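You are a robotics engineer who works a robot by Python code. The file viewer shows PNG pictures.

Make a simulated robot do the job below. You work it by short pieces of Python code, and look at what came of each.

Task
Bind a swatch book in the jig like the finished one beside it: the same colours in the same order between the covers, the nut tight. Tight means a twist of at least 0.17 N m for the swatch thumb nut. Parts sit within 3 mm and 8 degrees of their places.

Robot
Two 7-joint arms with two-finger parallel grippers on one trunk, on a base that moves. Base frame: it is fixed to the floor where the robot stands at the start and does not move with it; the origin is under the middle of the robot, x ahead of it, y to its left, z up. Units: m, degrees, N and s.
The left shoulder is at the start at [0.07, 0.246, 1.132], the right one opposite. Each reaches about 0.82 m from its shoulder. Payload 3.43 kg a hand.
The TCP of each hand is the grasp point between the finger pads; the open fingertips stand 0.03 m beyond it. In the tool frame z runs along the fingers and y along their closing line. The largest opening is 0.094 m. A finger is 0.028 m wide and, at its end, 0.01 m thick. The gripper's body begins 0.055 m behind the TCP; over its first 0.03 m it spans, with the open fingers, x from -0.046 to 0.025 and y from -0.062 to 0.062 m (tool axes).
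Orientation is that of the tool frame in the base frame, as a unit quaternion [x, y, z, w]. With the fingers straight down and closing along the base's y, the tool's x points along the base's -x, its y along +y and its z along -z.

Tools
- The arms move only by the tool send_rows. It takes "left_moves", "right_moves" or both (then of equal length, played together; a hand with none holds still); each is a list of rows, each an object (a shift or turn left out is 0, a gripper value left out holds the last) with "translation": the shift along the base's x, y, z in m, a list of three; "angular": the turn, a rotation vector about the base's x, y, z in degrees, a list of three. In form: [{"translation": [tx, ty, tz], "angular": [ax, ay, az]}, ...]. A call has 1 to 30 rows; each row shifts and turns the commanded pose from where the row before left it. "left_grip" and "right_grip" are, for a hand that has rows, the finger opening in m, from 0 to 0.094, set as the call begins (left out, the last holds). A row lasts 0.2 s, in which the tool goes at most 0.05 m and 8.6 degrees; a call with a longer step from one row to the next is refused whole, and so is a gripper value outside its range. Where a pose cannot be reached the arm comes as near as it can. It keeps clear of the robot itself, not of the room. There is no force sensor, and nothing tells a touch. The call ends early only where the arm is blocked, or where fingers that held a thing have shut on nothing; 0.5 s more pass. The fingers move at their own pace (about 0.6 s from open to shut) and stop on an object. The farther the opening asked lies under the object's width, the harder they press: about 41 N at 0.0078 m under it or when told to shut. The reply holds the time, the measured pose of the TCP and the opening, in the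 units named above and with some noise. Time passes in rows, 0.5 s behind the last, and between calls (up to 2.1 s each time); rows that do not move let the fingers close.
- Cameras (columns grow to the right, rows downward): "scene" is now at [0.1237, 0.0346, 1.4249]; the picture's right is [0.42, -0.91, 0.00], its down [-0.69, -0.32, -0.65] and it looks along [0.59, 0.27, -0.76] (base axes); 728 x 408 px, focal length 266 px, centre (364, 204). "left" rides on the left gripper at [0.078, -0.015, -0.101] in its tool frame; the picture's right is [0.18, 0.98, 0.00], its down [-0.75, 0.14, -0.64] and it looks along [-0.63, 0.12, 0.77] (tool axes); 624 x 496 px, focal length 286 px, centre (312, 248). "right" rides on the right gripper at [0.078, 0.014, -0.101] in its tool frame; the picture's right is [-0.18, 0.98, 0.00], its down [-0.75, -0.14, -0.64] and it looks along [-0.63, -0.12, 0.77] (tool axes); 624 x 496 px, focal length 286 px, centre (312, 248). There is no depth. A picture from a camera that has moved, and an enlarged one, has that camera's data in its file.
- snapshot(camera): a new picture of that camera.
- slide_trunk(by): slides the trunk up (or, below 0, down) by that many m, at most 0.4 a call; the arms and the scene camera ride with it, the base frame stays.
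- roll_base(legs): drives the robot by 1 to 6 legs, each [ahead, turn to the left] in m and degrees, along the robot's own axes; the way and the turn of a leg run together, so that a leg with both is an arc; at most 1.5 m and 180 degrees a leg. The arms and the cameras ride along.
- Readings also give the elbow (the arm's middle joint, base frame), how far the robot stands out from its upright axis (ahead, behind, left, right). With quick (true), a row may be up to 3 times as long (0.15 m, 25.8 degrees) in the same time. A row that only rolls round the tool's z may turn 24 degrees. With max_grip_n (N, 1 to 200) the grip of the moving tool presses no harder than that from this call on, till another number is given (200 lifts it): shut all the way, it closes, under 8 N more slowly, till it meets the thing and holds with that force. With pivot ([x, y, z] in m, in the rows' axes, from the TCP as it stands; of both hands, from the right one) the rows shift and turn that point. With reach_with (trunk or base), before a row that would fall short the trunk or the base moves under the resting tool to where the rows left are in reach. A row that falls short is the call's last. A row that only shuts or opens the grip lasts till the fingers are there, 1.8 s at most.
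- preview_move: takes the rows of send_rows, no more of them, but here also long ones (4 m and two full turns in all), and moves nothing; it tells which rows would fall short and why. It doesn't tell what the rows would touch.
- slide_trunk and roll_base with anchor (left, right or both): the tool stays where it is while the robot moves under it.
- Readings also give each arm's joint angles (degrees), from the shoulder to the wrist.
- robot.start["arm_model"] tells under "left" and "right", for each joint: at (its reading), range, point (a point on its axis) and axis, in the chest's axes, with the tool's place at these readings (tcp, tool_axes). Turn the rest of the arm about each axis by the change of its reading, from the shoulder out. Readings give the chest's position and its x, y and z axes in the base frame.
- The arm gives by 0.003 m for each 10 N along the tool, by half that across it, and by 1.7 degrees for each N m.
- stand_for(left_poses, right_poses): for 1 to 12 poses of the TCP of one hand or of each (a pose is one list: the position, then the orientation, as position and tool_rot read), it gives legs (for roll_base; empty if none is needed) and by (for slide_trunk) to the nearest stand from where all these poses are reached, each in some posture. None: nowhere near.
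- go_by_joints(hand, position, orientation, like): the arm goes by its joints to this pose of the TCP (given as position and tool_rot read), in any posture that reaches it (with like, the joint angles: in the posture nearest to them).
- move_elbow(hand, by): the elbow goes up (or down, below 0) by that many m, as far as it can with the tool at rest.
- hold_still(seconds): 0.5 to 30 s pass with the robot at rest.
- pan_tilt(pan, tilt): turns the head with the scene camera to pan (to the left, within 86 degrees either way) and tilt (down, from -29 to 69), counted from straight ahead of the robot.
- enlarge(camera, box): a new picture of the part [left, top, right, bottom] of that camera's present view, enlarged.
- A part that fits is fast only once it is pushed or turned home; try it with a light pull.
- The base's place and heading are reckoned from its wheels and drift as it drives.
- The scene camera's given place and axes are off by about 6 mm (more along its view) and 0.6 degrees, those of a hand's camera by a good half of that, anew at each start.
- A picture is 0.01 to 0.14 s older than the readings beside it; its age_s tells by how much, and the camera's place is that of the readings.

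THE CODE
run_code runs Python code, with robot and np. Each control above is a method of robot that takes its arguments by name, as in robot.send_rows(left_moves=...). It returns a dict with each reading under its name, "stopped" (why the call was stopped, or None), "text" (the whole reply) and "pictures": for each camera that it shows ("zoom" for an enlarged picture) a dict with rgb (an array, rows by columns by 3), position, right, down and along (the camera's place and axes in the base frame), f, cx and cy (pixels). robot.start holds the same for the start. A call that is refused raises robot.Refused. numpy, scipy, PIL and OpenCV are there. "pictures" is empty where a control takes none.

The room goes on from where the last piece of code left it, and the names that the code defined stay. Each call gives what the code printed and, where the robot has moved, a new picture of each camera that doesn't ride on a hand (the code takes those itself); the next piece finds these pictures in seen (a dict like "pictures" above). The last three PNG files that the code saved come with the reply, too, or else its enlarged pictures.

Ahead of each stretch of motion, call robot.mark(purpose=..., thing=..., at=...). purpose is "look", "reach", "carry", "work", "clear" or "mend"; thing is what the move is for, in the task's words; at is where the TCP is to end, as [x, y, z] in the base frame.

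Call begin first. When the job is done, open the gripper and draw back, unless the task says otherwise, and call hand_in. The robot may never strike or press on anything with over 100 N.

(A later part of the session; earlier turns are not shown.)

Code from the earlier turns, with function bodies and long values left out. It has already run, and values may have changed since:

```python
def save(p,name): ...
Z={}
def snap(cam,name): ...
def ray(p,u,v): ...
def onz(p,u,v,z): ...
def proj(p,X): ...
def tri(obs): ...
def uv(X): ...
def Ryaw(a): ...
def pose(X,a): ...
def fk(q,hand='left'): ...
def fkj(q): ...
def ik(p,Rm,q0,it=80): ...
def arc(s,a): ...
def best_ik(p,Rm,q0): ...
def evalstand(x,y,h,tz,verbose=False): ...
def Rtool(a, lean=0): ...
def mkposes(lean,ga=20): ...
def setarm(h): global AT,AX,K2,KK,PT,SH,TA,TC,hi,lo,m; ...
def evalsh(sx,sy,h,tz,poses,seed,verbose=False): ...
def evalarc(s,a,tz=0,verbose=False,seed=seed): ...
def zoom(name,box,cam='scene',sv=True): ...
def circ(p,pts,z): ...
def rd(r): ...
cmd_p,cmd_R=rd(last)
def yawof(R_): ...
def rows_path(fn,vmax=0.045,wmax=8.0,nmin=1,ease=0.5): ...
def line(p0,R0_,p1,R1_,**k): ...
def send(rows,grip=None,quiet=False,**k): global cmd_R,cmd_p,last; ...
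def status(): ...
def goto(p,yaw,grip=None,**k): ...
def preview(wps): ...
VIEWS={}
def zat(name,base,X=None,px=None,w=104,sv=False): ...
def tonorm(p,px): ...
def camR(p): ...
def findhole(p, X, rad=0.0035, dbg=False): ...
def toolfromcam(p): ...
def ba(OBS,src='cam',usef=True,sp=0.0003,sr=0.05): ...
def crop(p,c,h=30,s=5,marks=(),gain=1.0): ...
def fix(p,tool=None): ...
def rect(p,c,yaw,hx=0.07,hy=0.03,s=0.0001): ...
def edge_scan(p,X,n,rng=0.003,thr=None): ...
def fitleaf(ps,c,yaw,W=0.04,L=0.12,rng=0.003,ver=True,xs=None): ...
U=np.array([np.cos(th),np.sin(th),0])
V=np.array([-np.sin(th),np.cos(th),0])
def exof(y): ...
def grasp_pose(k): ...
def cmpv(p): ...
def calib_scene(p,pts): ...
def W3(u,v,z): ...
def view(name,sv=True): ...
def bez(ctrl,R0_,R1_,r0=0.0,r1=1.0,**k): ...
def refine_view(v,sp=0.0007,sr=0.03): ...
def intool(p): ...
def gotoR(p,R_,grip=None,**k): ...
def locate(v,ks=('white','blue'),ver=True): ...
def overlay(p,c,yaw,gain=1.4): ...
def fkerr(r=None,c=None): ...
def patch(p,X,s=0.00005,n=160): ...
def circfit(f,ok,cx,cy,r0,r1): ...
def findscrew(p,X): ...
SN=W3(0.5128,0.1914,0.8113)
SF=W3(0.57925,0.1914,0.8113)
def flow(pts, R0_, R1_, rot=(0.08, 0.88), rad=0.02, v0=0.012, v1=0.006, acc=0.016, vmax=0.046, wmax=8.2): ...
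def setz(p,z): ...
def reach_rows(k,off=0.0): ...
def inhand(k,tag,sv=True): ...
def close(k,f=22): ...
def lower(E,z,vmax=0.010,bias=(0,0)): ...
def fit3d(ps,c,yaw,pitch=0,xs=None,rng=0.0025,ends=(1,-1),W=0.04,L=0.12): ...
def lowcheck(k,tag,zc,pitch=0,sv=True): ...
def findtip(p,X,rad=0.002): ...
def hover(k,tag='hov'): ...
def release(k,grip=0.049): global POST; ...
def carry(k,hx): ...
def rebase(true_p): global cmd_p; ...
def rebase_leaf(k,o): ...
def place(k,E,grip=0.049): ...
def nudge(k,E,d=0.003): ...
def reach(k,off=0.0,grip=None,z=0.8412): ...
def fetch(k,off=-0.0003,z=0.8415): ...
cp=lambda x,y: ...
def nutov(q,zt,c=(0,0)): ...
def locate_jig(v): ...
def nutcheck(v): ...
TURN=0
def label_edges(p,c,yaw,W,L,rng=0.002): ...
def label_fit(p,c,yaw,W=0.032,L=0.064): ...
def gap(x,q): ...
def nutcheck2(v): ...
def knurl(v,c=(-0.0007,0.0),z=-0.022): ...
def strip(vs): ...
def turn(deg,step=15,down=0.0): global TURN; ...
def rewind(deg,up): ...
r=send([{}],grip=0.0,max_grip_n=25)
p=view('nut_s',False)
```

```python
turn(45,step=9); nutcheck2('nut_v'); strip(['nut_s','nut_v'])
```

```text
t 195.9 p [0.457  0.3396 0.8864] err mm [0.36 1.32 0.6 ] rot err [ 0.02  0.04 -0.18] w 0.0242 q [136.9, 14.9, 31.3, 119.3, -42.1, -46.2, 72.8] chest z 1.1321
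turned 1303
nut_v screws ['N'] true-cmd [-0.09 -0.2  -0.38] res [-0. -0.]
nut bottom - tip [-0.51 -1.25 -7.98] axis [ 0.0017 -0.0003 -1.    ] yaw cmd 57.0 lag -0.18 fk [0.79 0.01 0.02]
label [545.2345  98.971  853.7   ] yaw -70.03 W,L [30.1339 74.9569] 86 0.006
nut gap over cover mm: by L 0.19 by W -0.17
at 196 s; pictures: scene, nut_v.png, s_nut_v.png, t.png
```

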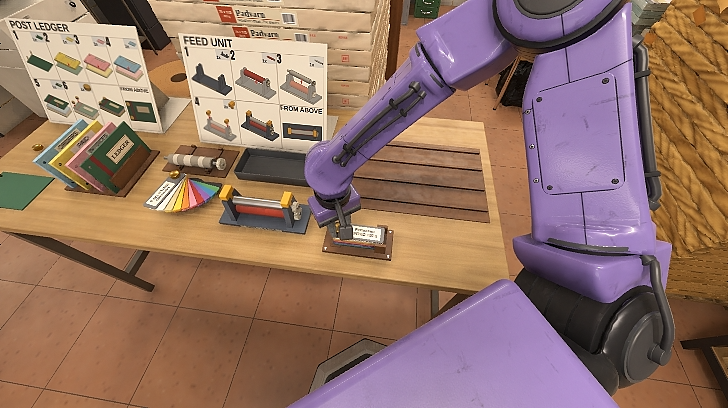

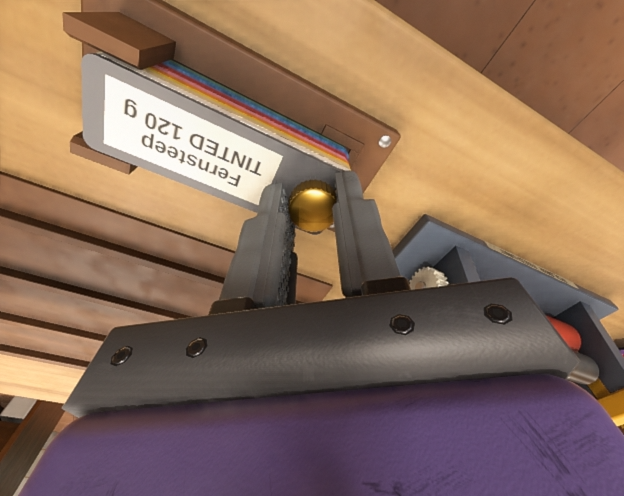

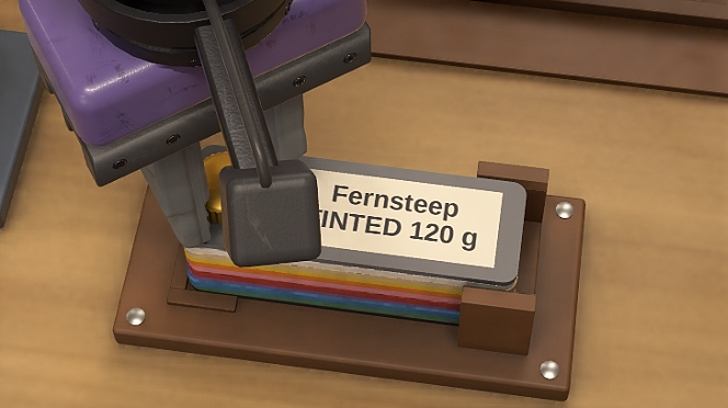

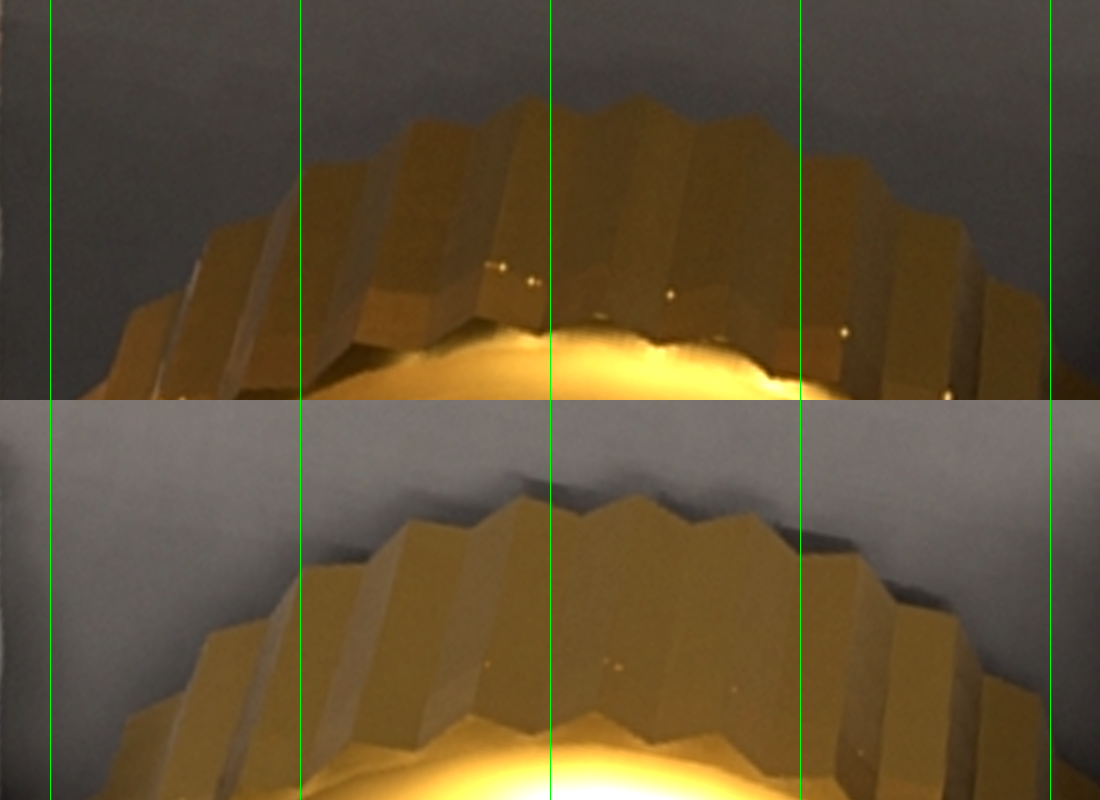

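```python
turn(35,step=7); nutcheck2('nut_w'); strip(['nut_s','nut_w'])
```

```text
t 197.4 p [0.4567 0.3381 0.886 ] err mm [ 0.06 -0.18  0.2 ] rot err [ 0.11  0.02 -0.1 ] w 0.0242 q [140.8, 7.6, 26.9, 119.3, -32.3, -39.8, 98.5] chest z 1.1326
turned 1338
nut_w screws ['N', 'N2'] true-cmd [-0.96 -0.11 -0.62] res [-0. -0. -0.  0.]
nut bottom - tip [-1.28 -1.14 -8.22] axis [ 0.0044  0.0012 -1.    ] yaw cmd 22.0 lag -0.07 fk [-1.12  0.32 -0.4 ]
label [544.8659  97.8289 853.7   ] yaw -69.69 W,L [30.3708 71.6281] 73 0.03
nut gap over cover mm: by L 5.92 by W -1.42
at 197 s; pictures: scene, nut_w.png, s_nut_w.png, t.png
```

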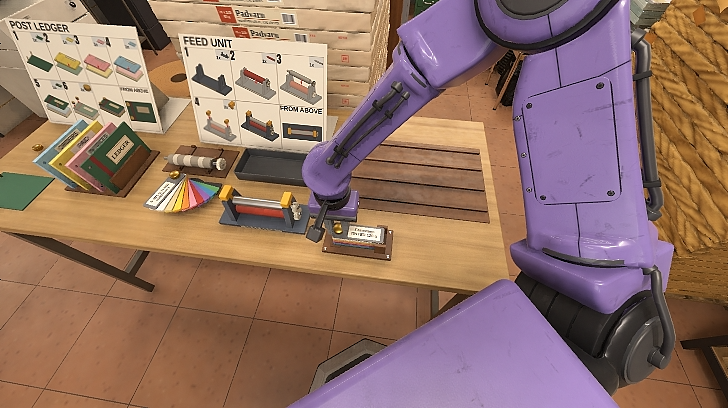

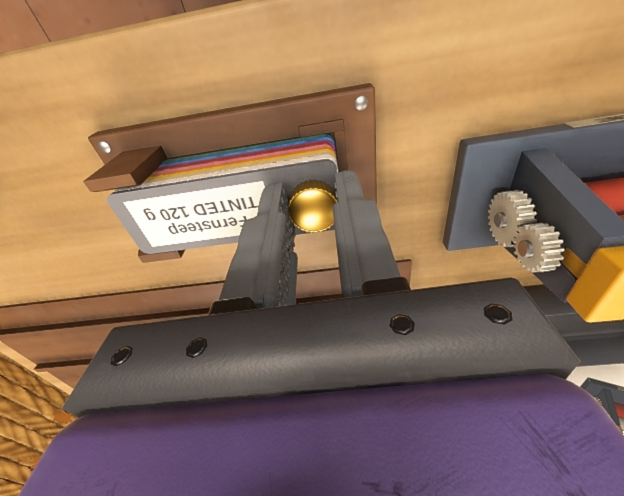

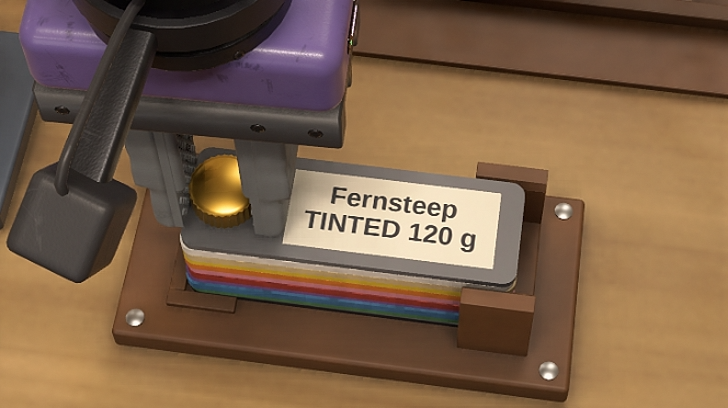

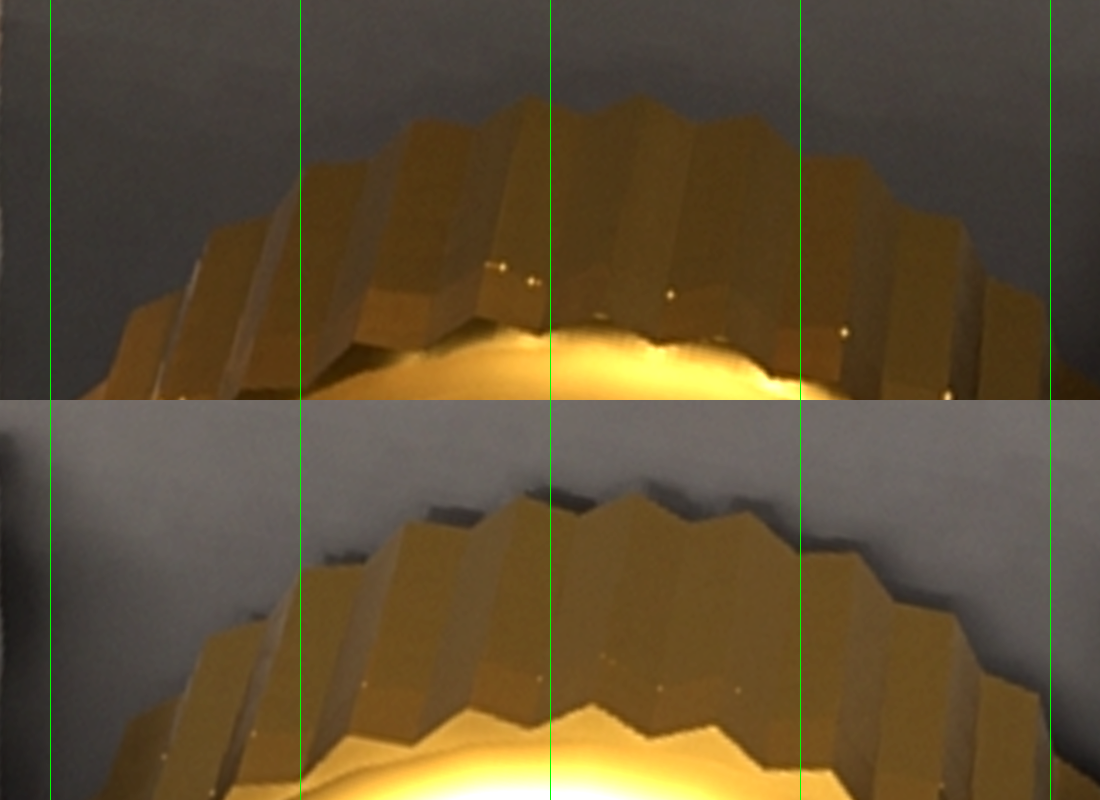

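```python
turn(28,step=7); nutcheck('nut_x'); strip(['nut_s','nut_w','nut_x'])
```

```text
t 199.1 p [0.4569 0.3385 0.8858] err mm [0.26 0.22 0.  ] rot err [-0.08 -0.15 -0.07] w 0.0242 q [143.4, 1.8, 23.8, 119.0, -21.9, -36.3, 117.0] chest z 1.1322
turned 1366
nut_x screws ['N', 'F', 'N2'] true-cmd [-0.65  0.38 -0.32] res [-0.6 -0.5  0.4  1.   1.3 -1.4]
nut bottom - tip [-1.06 -0.79 -7.92] axis [ 0.003 -0.004 -1.   ] yaw cmd -6.0 lag -0.23 fk [-0.65  0.47 -0.64]
at 199 s; pictures: scene, nut_x.png, s_nut_x.png, t.png
```

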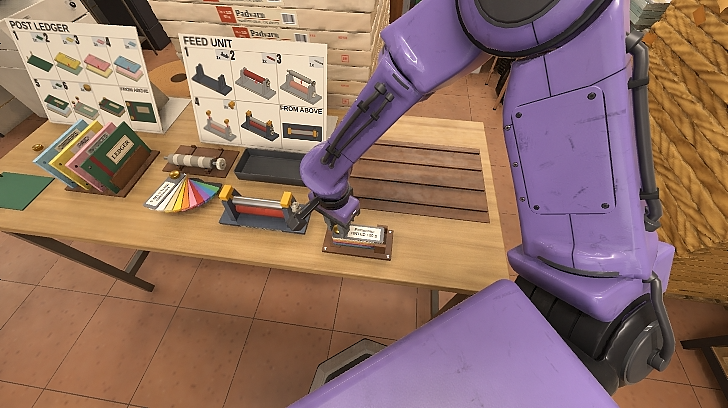

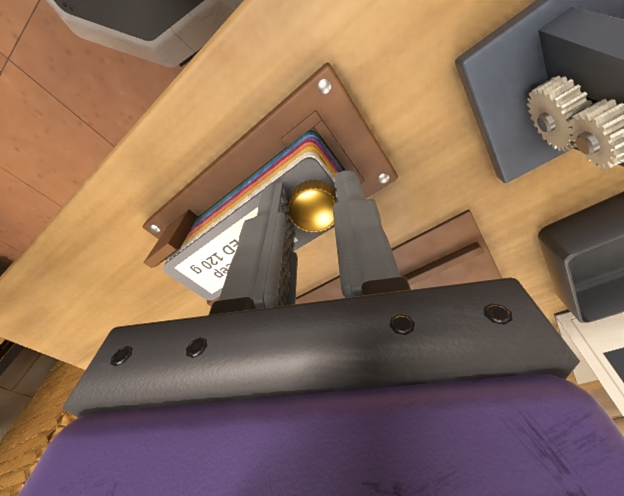

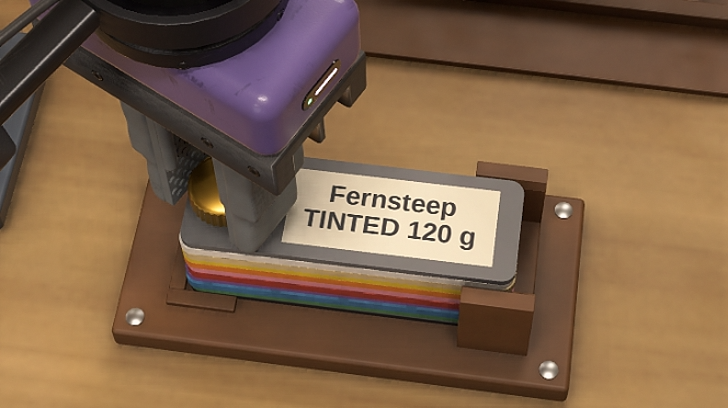

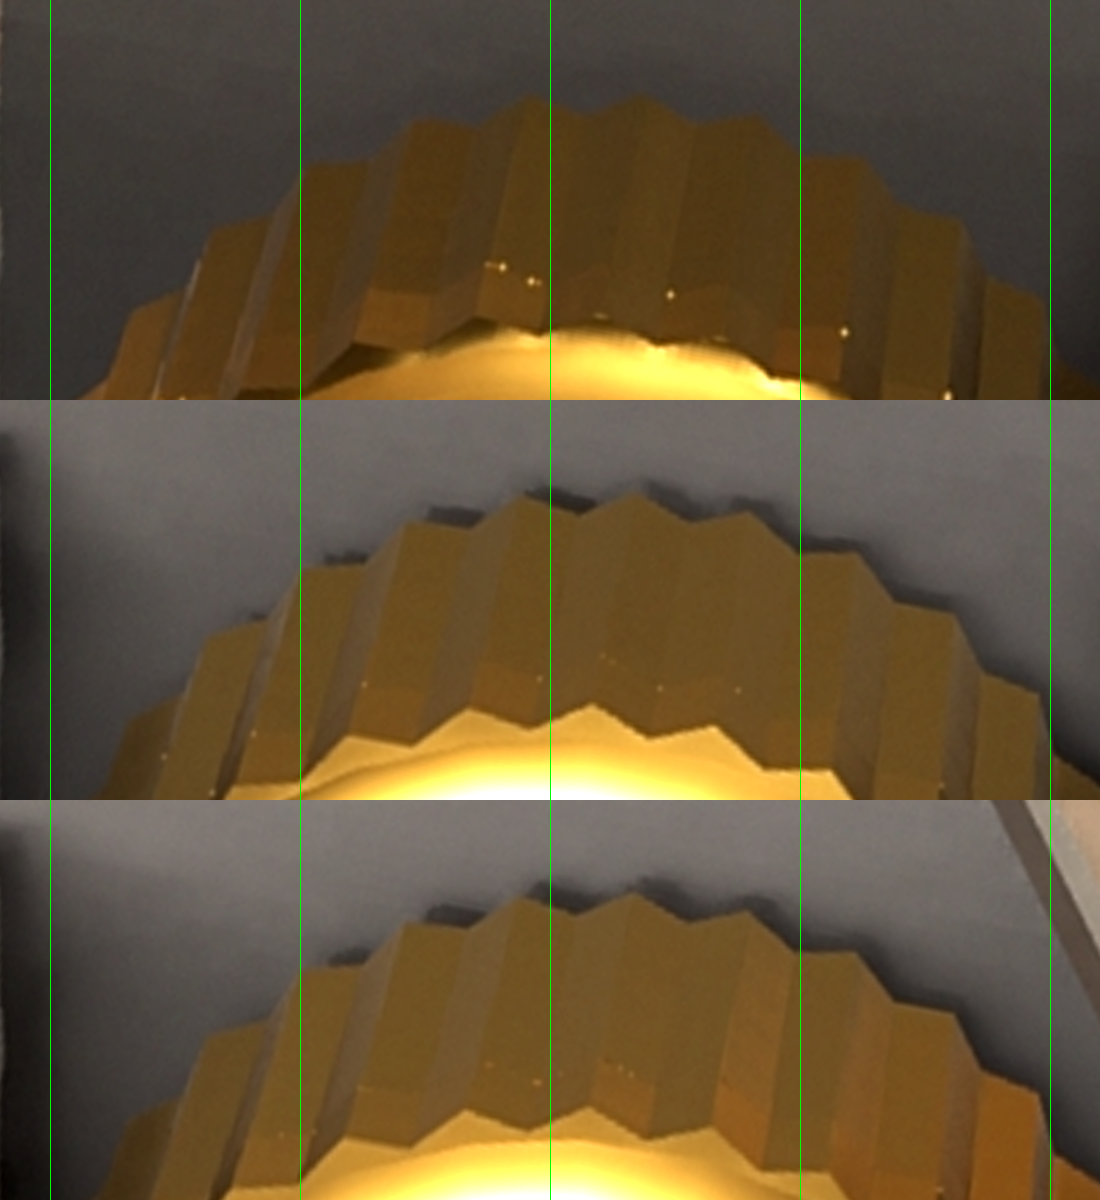

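```python
turn(39,step=8,down=0.0003); nutcheck('nut_y'); strip(['nut_s','nut_x','nut_y'])
```

```text
t 200.6 p [0.4572 0.3379 0.8848] err mm [ 0.56 -0.38 -0.7 ] rot err [ 0.13  0.34 -0.03] w 0.0238 q [146.3, -4.9, 20.2, 119.0, -6.2, -33.2, 141.5] chest z 1.1318
turned 1405
nut_y screws ['N', 'F'] true-cmd [ 0.15  0.09 -0.26] res [-0.   0.1  0.  -0.1]
nut bottom - tip [-0.46 -0.94 -8.16] axis [-0.0046 -0.002  -1.    ] yaw cmd -45.0 lag -0.0 fk [ 0.46  0.17 -0.12]
at 201 s; pictures: scene, nut_y.png, s_nut_y.png, t.png
```

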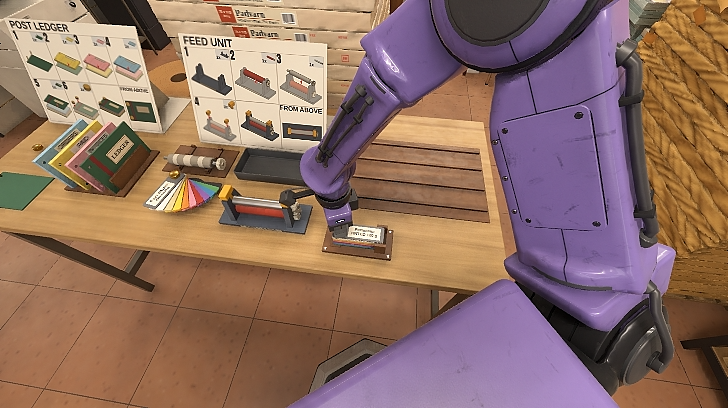

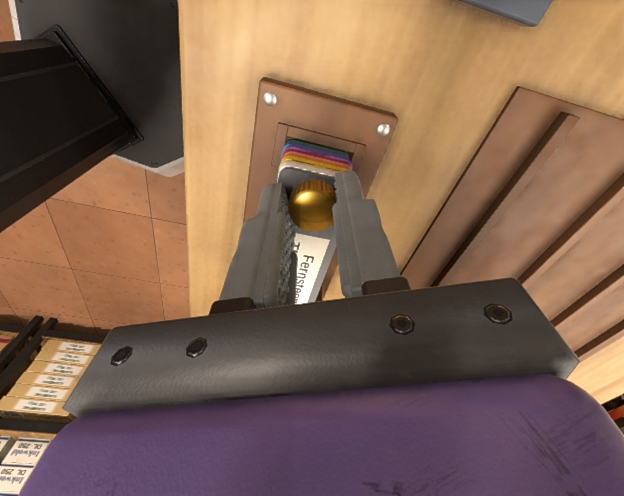

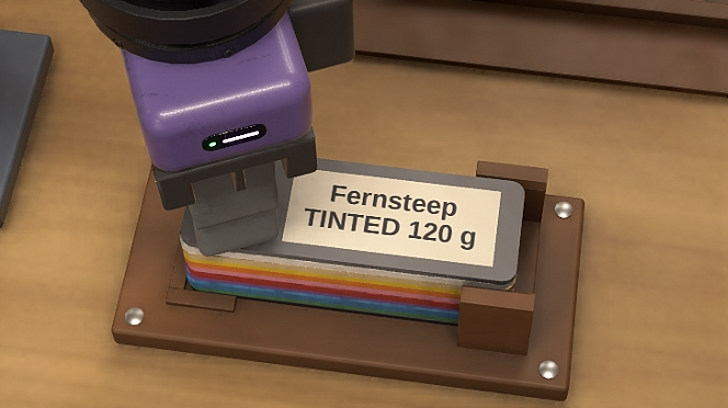

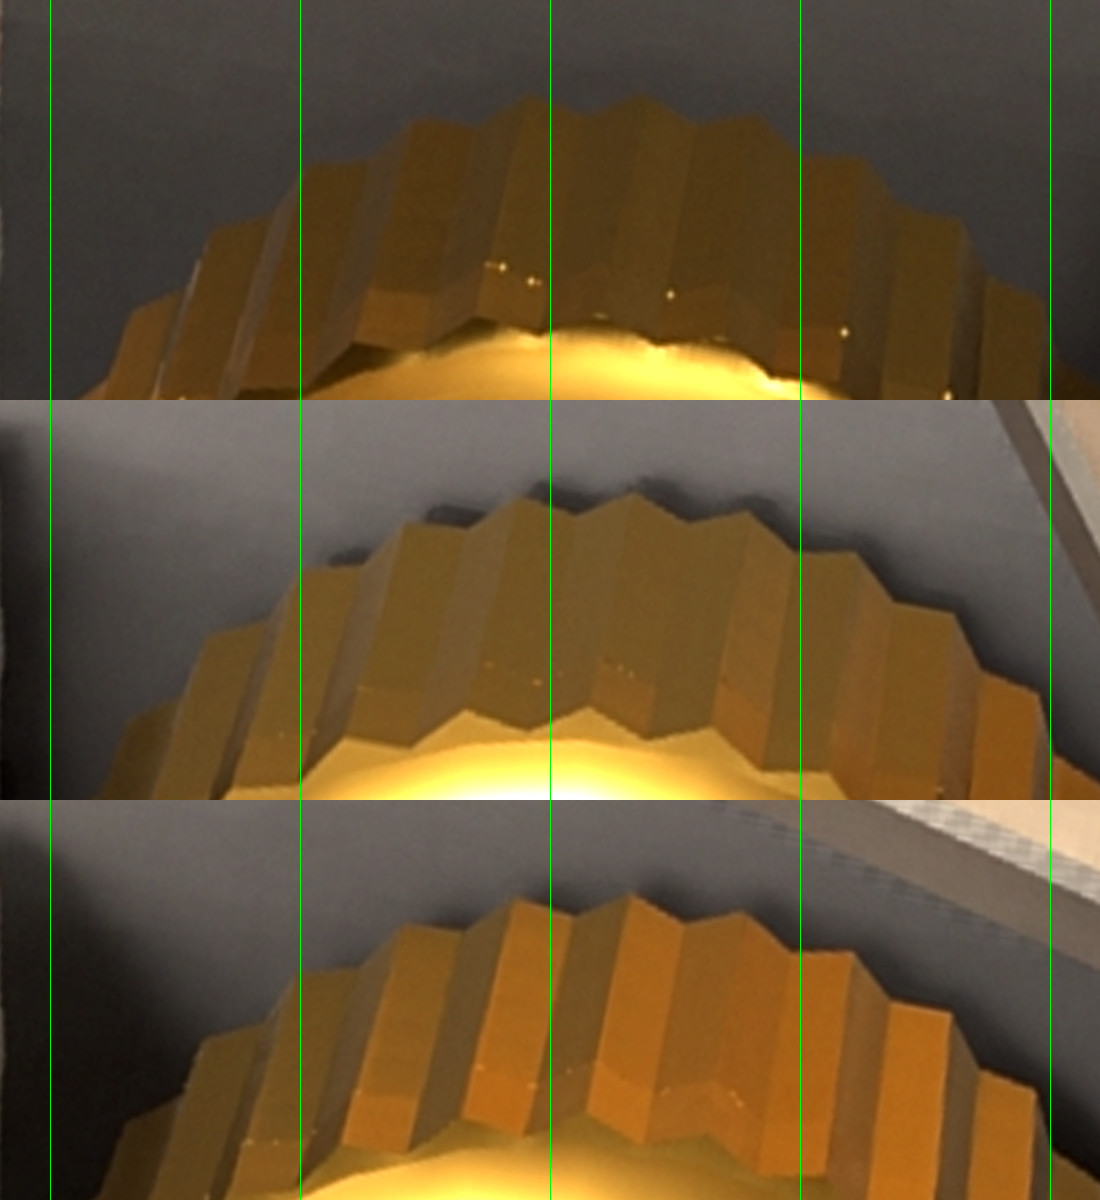

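```python
turn(39,step=8); nutcheck('nut_z'); strip(['nut_x','nut_y','nut_z'])
for v in ['nut_b','nut_e','nut_f','nut_g','nut_k','nut_l','nut_q','nut_y','nut_z']:
    p=VIEWS[v]; print(v,(uv(p['tool'][0])*1000).round(2))
```

```text
t 202.1 p [0.457  0.3381 0.8847] err mm [ 0.36 -0.18 -0.8 ] rot err [0.2  0.19 0.16] w 0.0237 q [148.9, -12.6, 16.8, 119.1, 12.4, -32.1, 164.7] chest z 1.1318
turned 1444
nut_z screws ['N', 'F', 'F2'] true-cmd [ 0.45  0.15 -0.44] res [ 0.3  1.2 -0.3 -0.9  0.3 -0.8]
nut bottom - tip [-0.16 -0.78 -8.34] axis [-0.0053  0.0011 -1.    ] yaw cmd -84.0 lag 0.11 fk [ 0.63  0.46 -0.53]
nut_b [546.02 160.28 890.38]
nut_e [545.45 160.63 889.27]
nut_f [545.73 160.56 889.1 ]
nut_g [546.49 160.74 888.4 ]
nut_k [545.69 160.14 886.91]
nut_l [545.69 160.8  887.66]
nut_q [545.86 159.58 886.13]
nut_y [545.51 159.89 885.24]
nut_z [545.8  159.95 885.06]
at 202 s; pictures: scene, nut_z.png, s_nut_z.png, t.png
```

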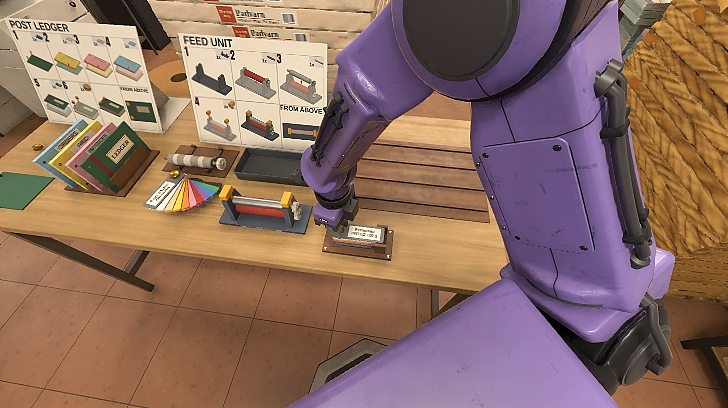

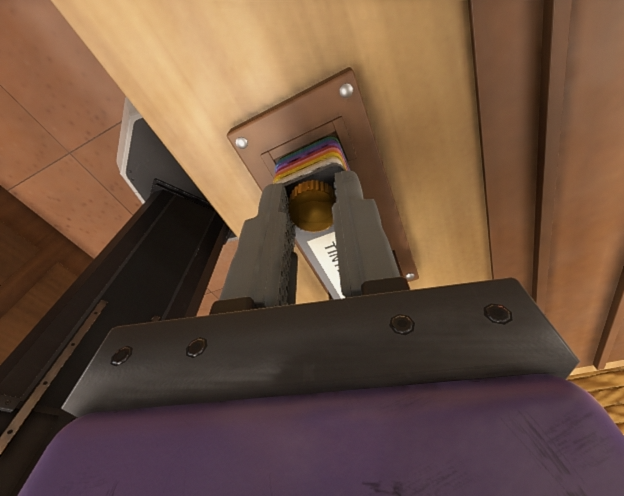

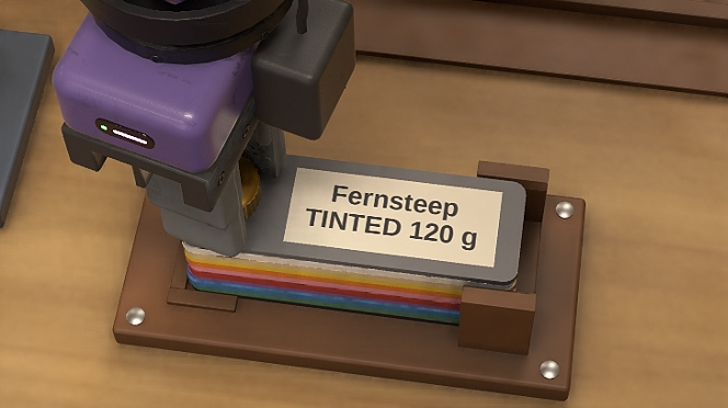

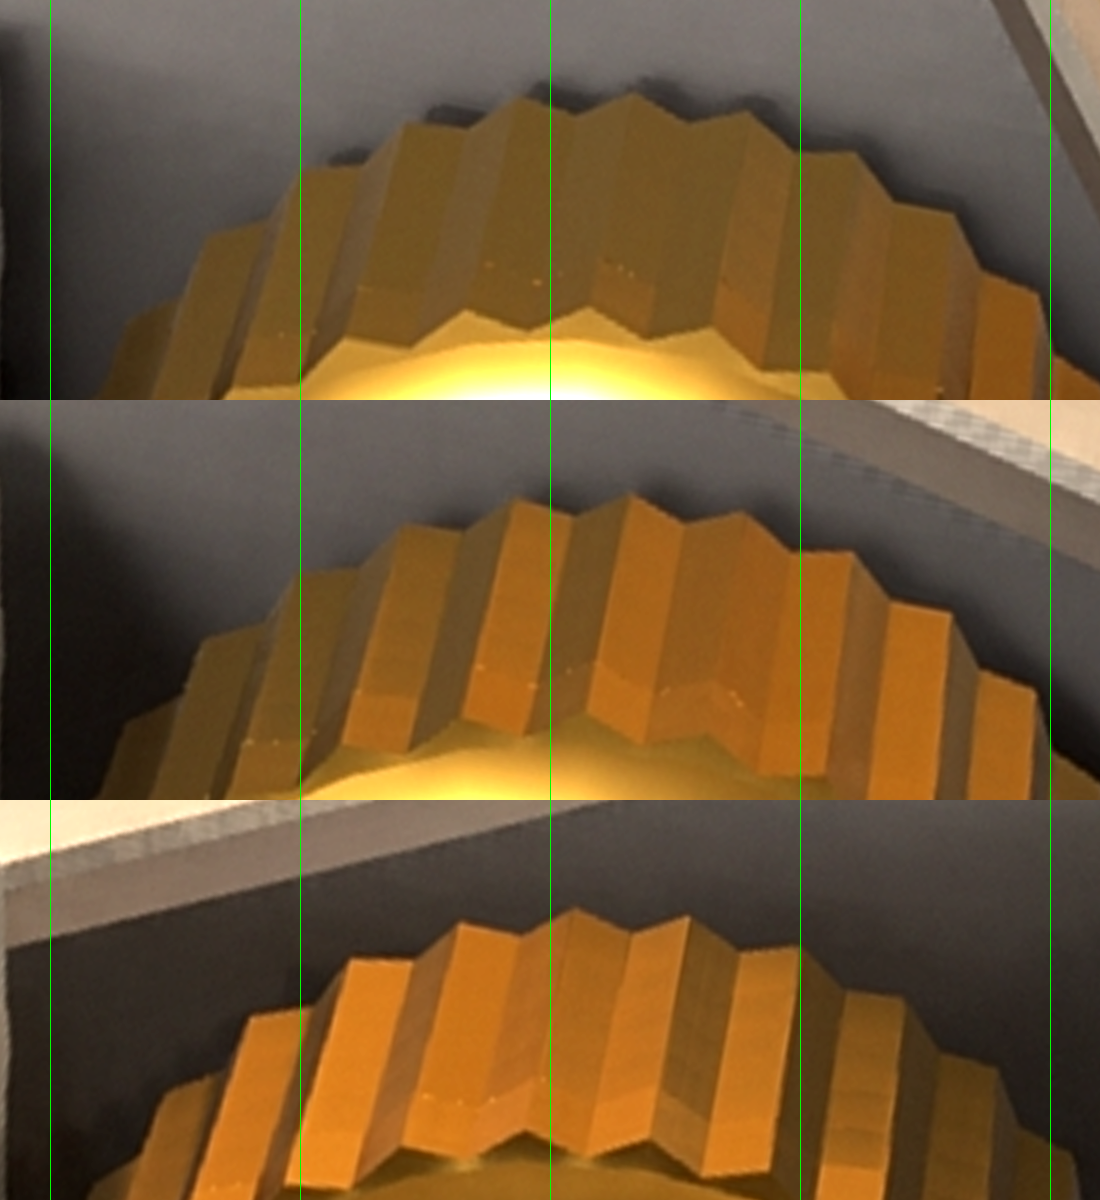

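```python
for n in (3,5): print(robot.preview_move(right_moves=[{'angular':[0,0,-5.6]}]*n)['text'])
def yaw_screws(v):
    p=VIEWS[v]; T=(p['tool'][0],toolfromcam(p)[1]); a=findscrew(fix(Z[v+'_scrN'],T),SN)[1]; b=findscrew(fix(Z[v+'_scrF'],T),SF)[1]; d=uv(b-a)
    return (T[1]*p['cmd'][1].inv()).as_rotvec(degrees=True)[2]-np.degrees(np.arctan2(d[1],d[0]))
for v in ['nut_a','nut_b','nut_e','nut_f','nut_g','nut_k','nut_l','nut_p','nut_q','nut_x','nut_y','nut_z']: print(v,round(yaw_screws(v),2))
```

```text
every row is in reach
right hand would fall short: row 4, 5 (row 4: the arm would meet the robot's body; short by 0.0 m and 6.0 degrees; another posture of the arm reaches the last pose; with reach_with the robot looks for a place from which the rows are in reach)
nut_a -0.31
nut_b -0.2
nut_e 0.13
nut_f 0.19
nut_g -0.27
nut_k -0.01
nut_l 0.04
nut_p -0.19
nut_q -0.45
nut_x -0.22
nut_y 0.01
nut_z 0.2
at 202 s; pictures: scene
```

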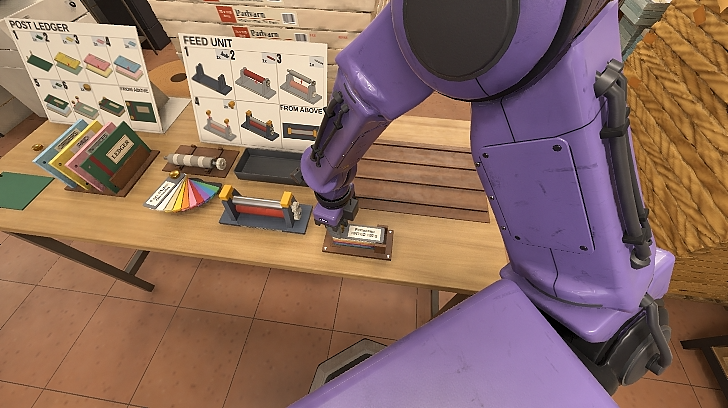

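```python
robot.mark(purpose='work',thing='swatch thumb nut',at=[float(x) for x in cmd_p])
send([{},{},{}]+[{'angular':[0,0,-3.0]}]*3,grip=0.0,max_grip_n=40); TURN+=9
nutcheck('nut_z2'); strip(['nut_z','nut_z2']); print(yaw_screws('nut_z2'))
```

```text
t 203.9 p [0.457  0.3381 0.8847] err mm [ 0.36 -0.18 -0.8 ] rot err [0.12 0.25 0.16] w 0.0236 q [149.4, -14.4, 16.1, 119.0, 16.8, -32.5, 170.4] chest z 1.1318
nut_z2 screws ['N', 'F', 'F2'] true-cmd [ 0.44  0.14 -0.48] res [-0.   0.5  0.2 -0.3 -0.7 -0.6]
nut bottom - tip [-0.19 -0.8  -8.38] axis [-0.0057  0.0007 -1.    ] yaw cmd -93.0 lag 0.1 fk [ 0.46  0.43 -0.45]
0.13394377668660007
at 204 s; pictures: scene, nut_z2.png, s_nut_z2.png, t.png
```

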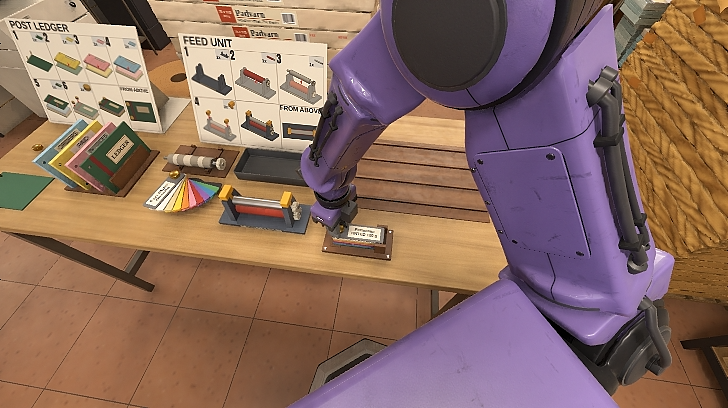

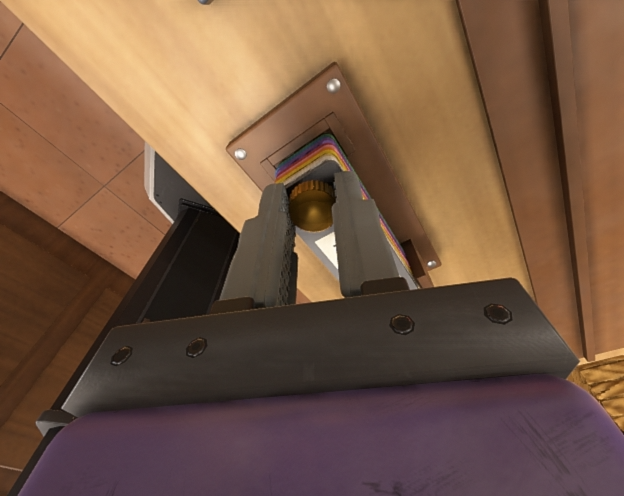

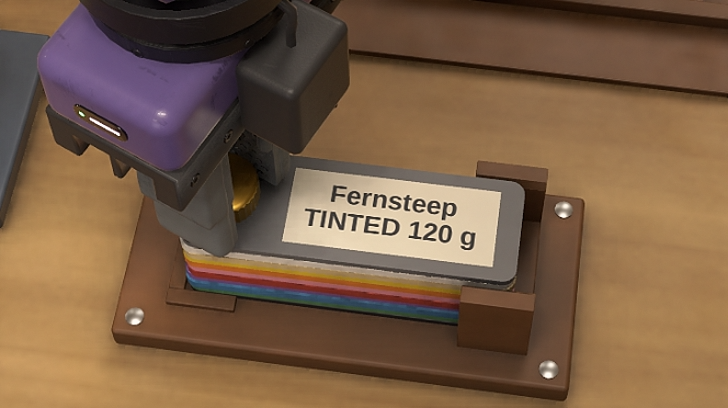

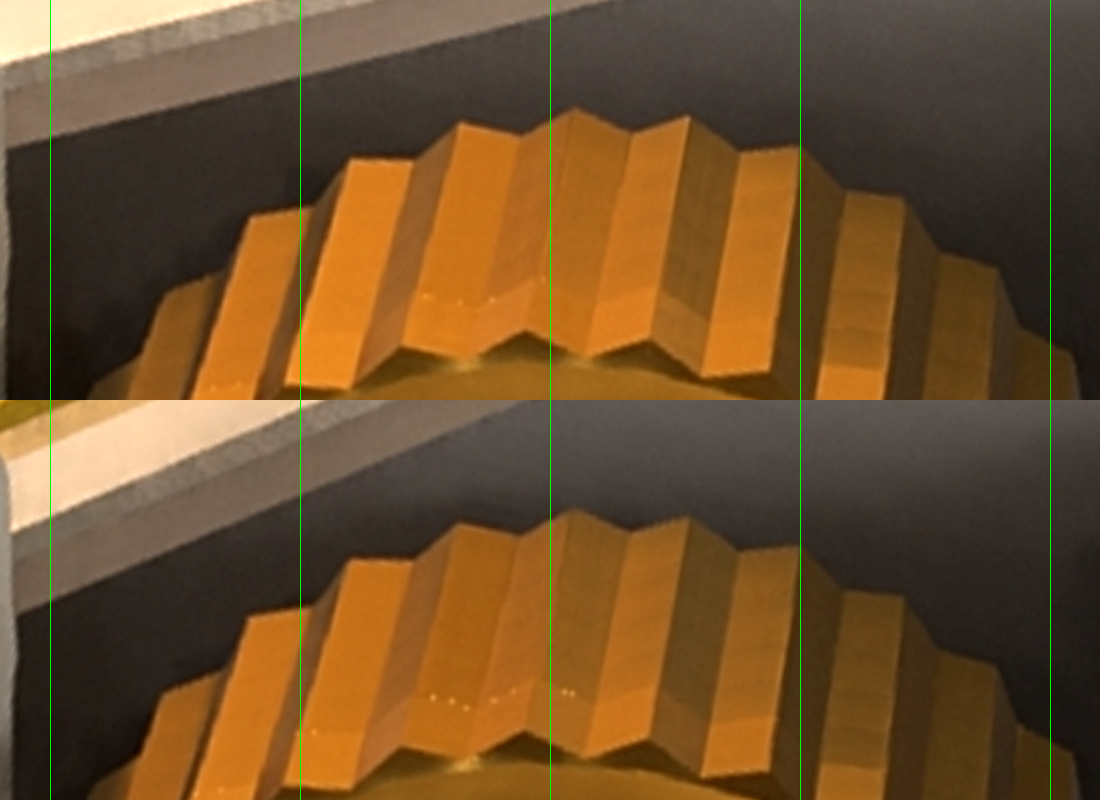

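```python
send([{}],grip=0.040); p=view('nut_z3',False); locate_jig('nut_z3'); print('after release',yaw_screws('nut_z3'),(toolfromcam(p)[1]*cmd_R.inv()).as_rotvec(degrees=True))
rows=[{'translation':[0,0,0.0007],'angular':[0,0,8.0]}]+[{'angular':[0,0,21.0]}]*5
send(rows); nutcheck('nut_A'); print(yaw_screws('nut_A') if 'nut_A_scrF' in Z and findscrew(fix(Z['nut_A_scrF']),SF) else None)
```

```text
t 204.5 p [0.4548 0.3395 0.885 ] err mm [-1.84  1.22 -0.5 ] rot err [0.12 0.08 0.08] w 0.0405 q [149.5, -14.5, 16.2, 119.1, 16.8, -32.4, 170.4] chest z 1.1324
nut_z3 screws ['N', 'F'] true-cmd [-0.9   0.3  -0.44] res [ 0.4  0.5 -0.3 -0.4]
after release 0.1198660539100431 [0.1187 0.0954 0.055 ]
t 206.3 p [0.4556 0.3387 0.8849] err mm [-1.04  0.42 -1.3 ] rot err [-0.09 -0.14 -0.08] w 0.0405 q [141.1, 7.1, 26.7, 119.1, -31.1, -40.0, 99.4] chest z 1.1323
nut_A screws ['N', 'N2'] true-cmd [-0.71 -0.22 -1.27] res [ 0.   0.2 -0.1 -0.8]
nut bottom - tip [-1.1  -1.43 -8.47] axis [ 0.0043 -0.0047 -1.    ] yaw cmd 20.0 lag 0.01 fk [-0.3  -0.35  0.09]
0.09050128605907973
at 206 s; pictures: scene, nut_A.png, t.png, s_nut_A.png
```

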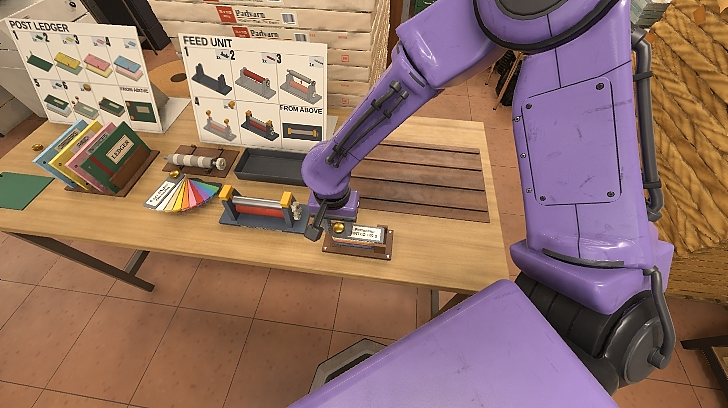

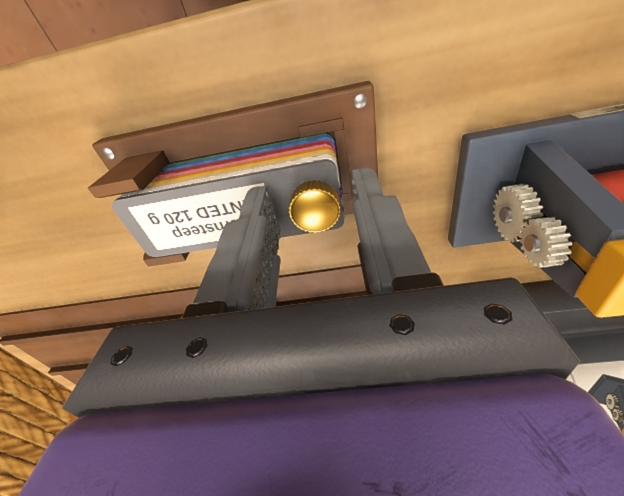

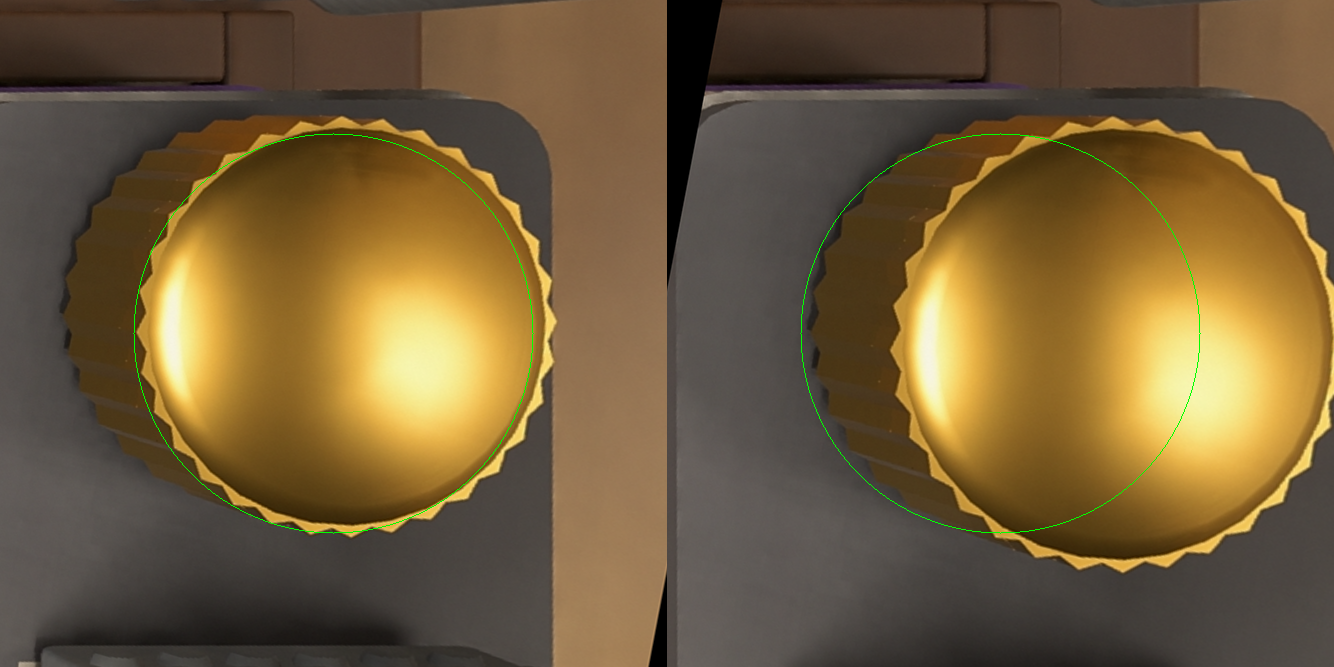

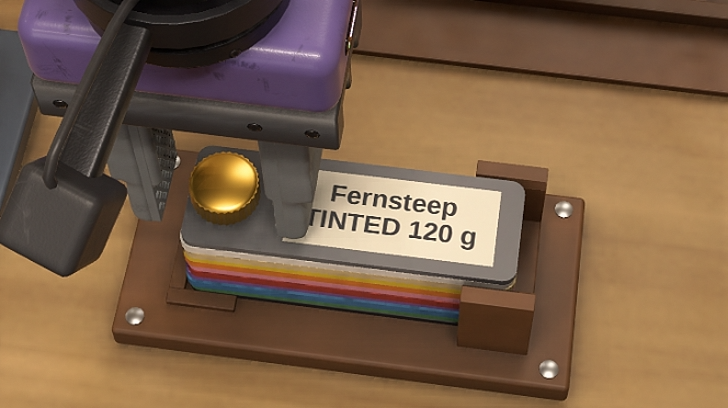

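```python
d=0.0008*U+0.0004*V
r=send([{'translation':[float(x) for x in d]},{},{},{}],grip=0.0,max_grip_n=40); assert 0.02<r['right_gripper_width']<0.026
p=view('nut_B',False); zat('nut_B_h',p,px=proj(intool(p),[0,0,-0.024])+[0,-4],w=104); locate_jig('nut_B'); print('lag',(p['tool'][1]*cmd_R.inv()).as_rotvec(degrees=True))
turn(28,step=7,down=0.0007); nutcheck('nut_C'); strip(['nut_B','nut_C'])
```

```text
t 207.5 p [0.456  0.3392 0.8848] err mm [-1.25  0.27 -1.4 ] rot err [-0.23 -0.04 -0.08] w 0.0234 q [141.0, 7.2, 26.6, 118.9, -31.0, -40.0, 99.4] chest z 1.1323
nut_B screws ['N', 'N2'] true-cmd [-1.11 -0.2  -1.25] res [ 0.   0.1 -0.1 -0.7]
lag [-0.1801  0.0076 -0.0915]
t 208.8 p [0.4576 0.339  0.8859] err mm [0.35 0.07 0.4 ] rot err [-0.17  0.09  0.66] w 0.0234 q [143.6, 1.6, 23.5, 118.7, -20.6, -36.5, 117.0] chest z 1.1321
turned 1481
nut_C screws ['N', 'F', 'N2'] true-cmd [-0.15  0.1  -0.06] res [-0.2 -0.5  0.   0.9  0.8 -1.4]
nut bottom - tip [ 0.15 -0.66 -7.96] axis [ 0.0004 -0.0046 -1.    ] yaw cmd -8.0 lag 0.62 fk [ 0.81 -0.25  0.84]
at 209 s; pictures: scene, nut_C.png, s_nut_C.png, t.png
```

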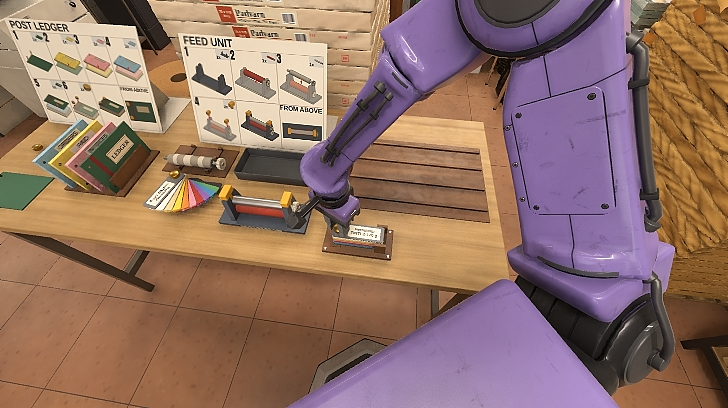

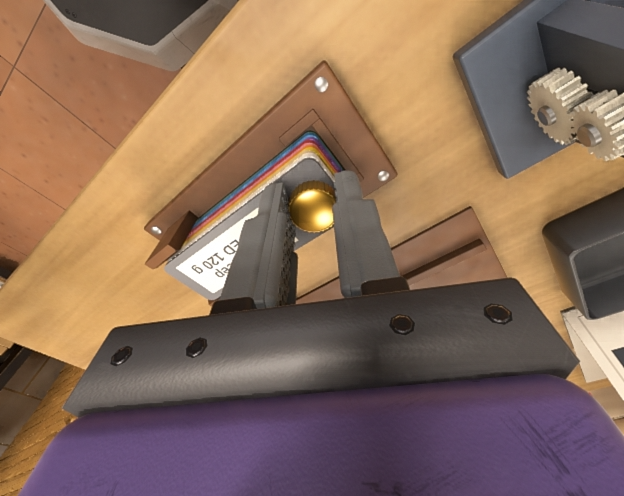

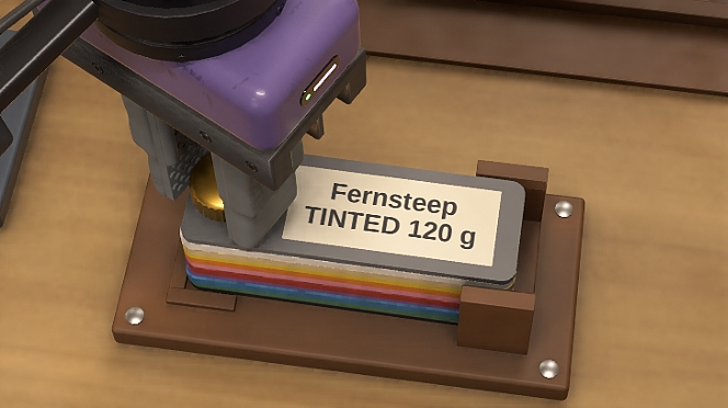

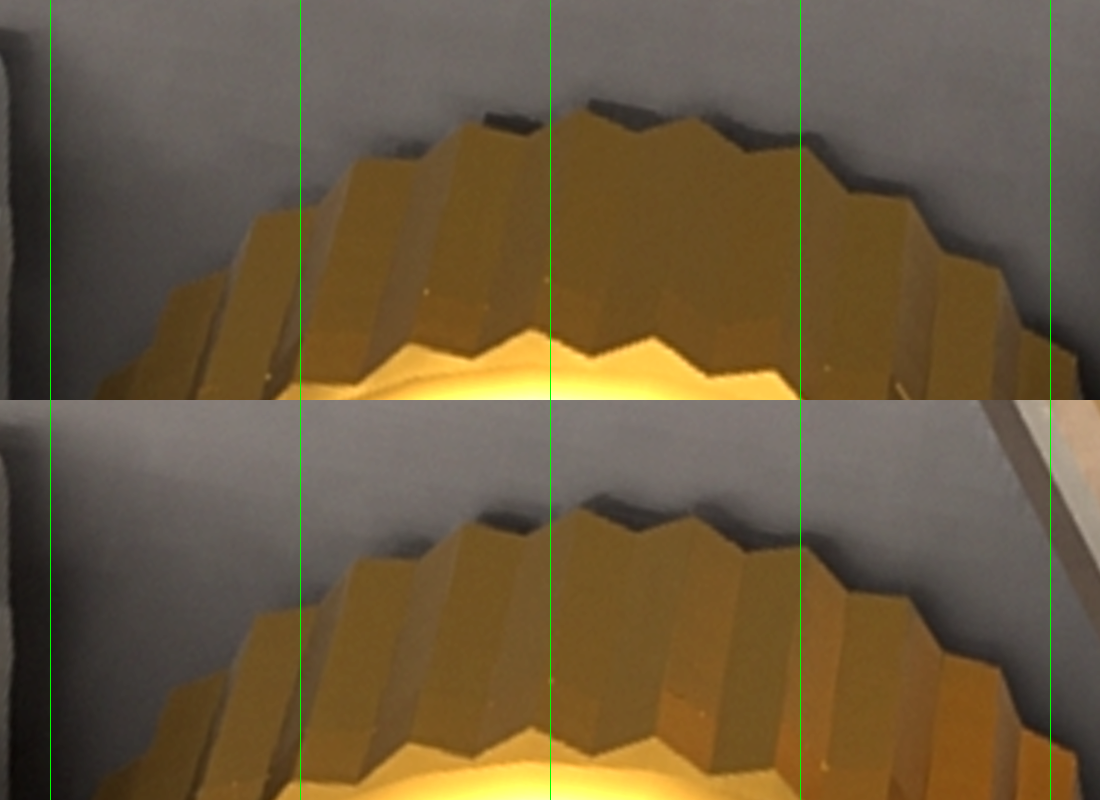

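```python
print('before',yaw_screws('nut_C'))
send([{'translation':[0,0,-0.0005],'angular':[0,0,-3.0]},{'angular':[0,0,-3.0]}]); TURN+=6
nutcheck('nut_D'); strip(['nut_C','nut_D']); print('after',yaw_screws('nut_D'))
```

```text
before 0.5935445239168582
t 209.6 p [0.4576 0.339  0.8859] err mm [0.35 0.07 0.9 ] rot err [-0.16  0.09  1.03] w 0.0235 q [144.0, 0.4, 22.8, 118.6, -18.1, -35.8, 120.2] chest z 1.1322
nut_D screws ['N', 'F', 'N2'] true-cmd [-0.15  0.18  0.41] res [-0.5 -0.2  0.5  0.6  0.8 -1.4]
nut bottom - tip [ 0.17 -0.59 -7.99] axis [ 0.001  -0.0049 -1.    ] yaw cmd -14.0 lag 1.02 fk [ 0.97 -0.23  1.07]
after 1.0289105268606873
at 210 s; pictures: scene, nut_D.png, s_nut_D.png, t.png
```

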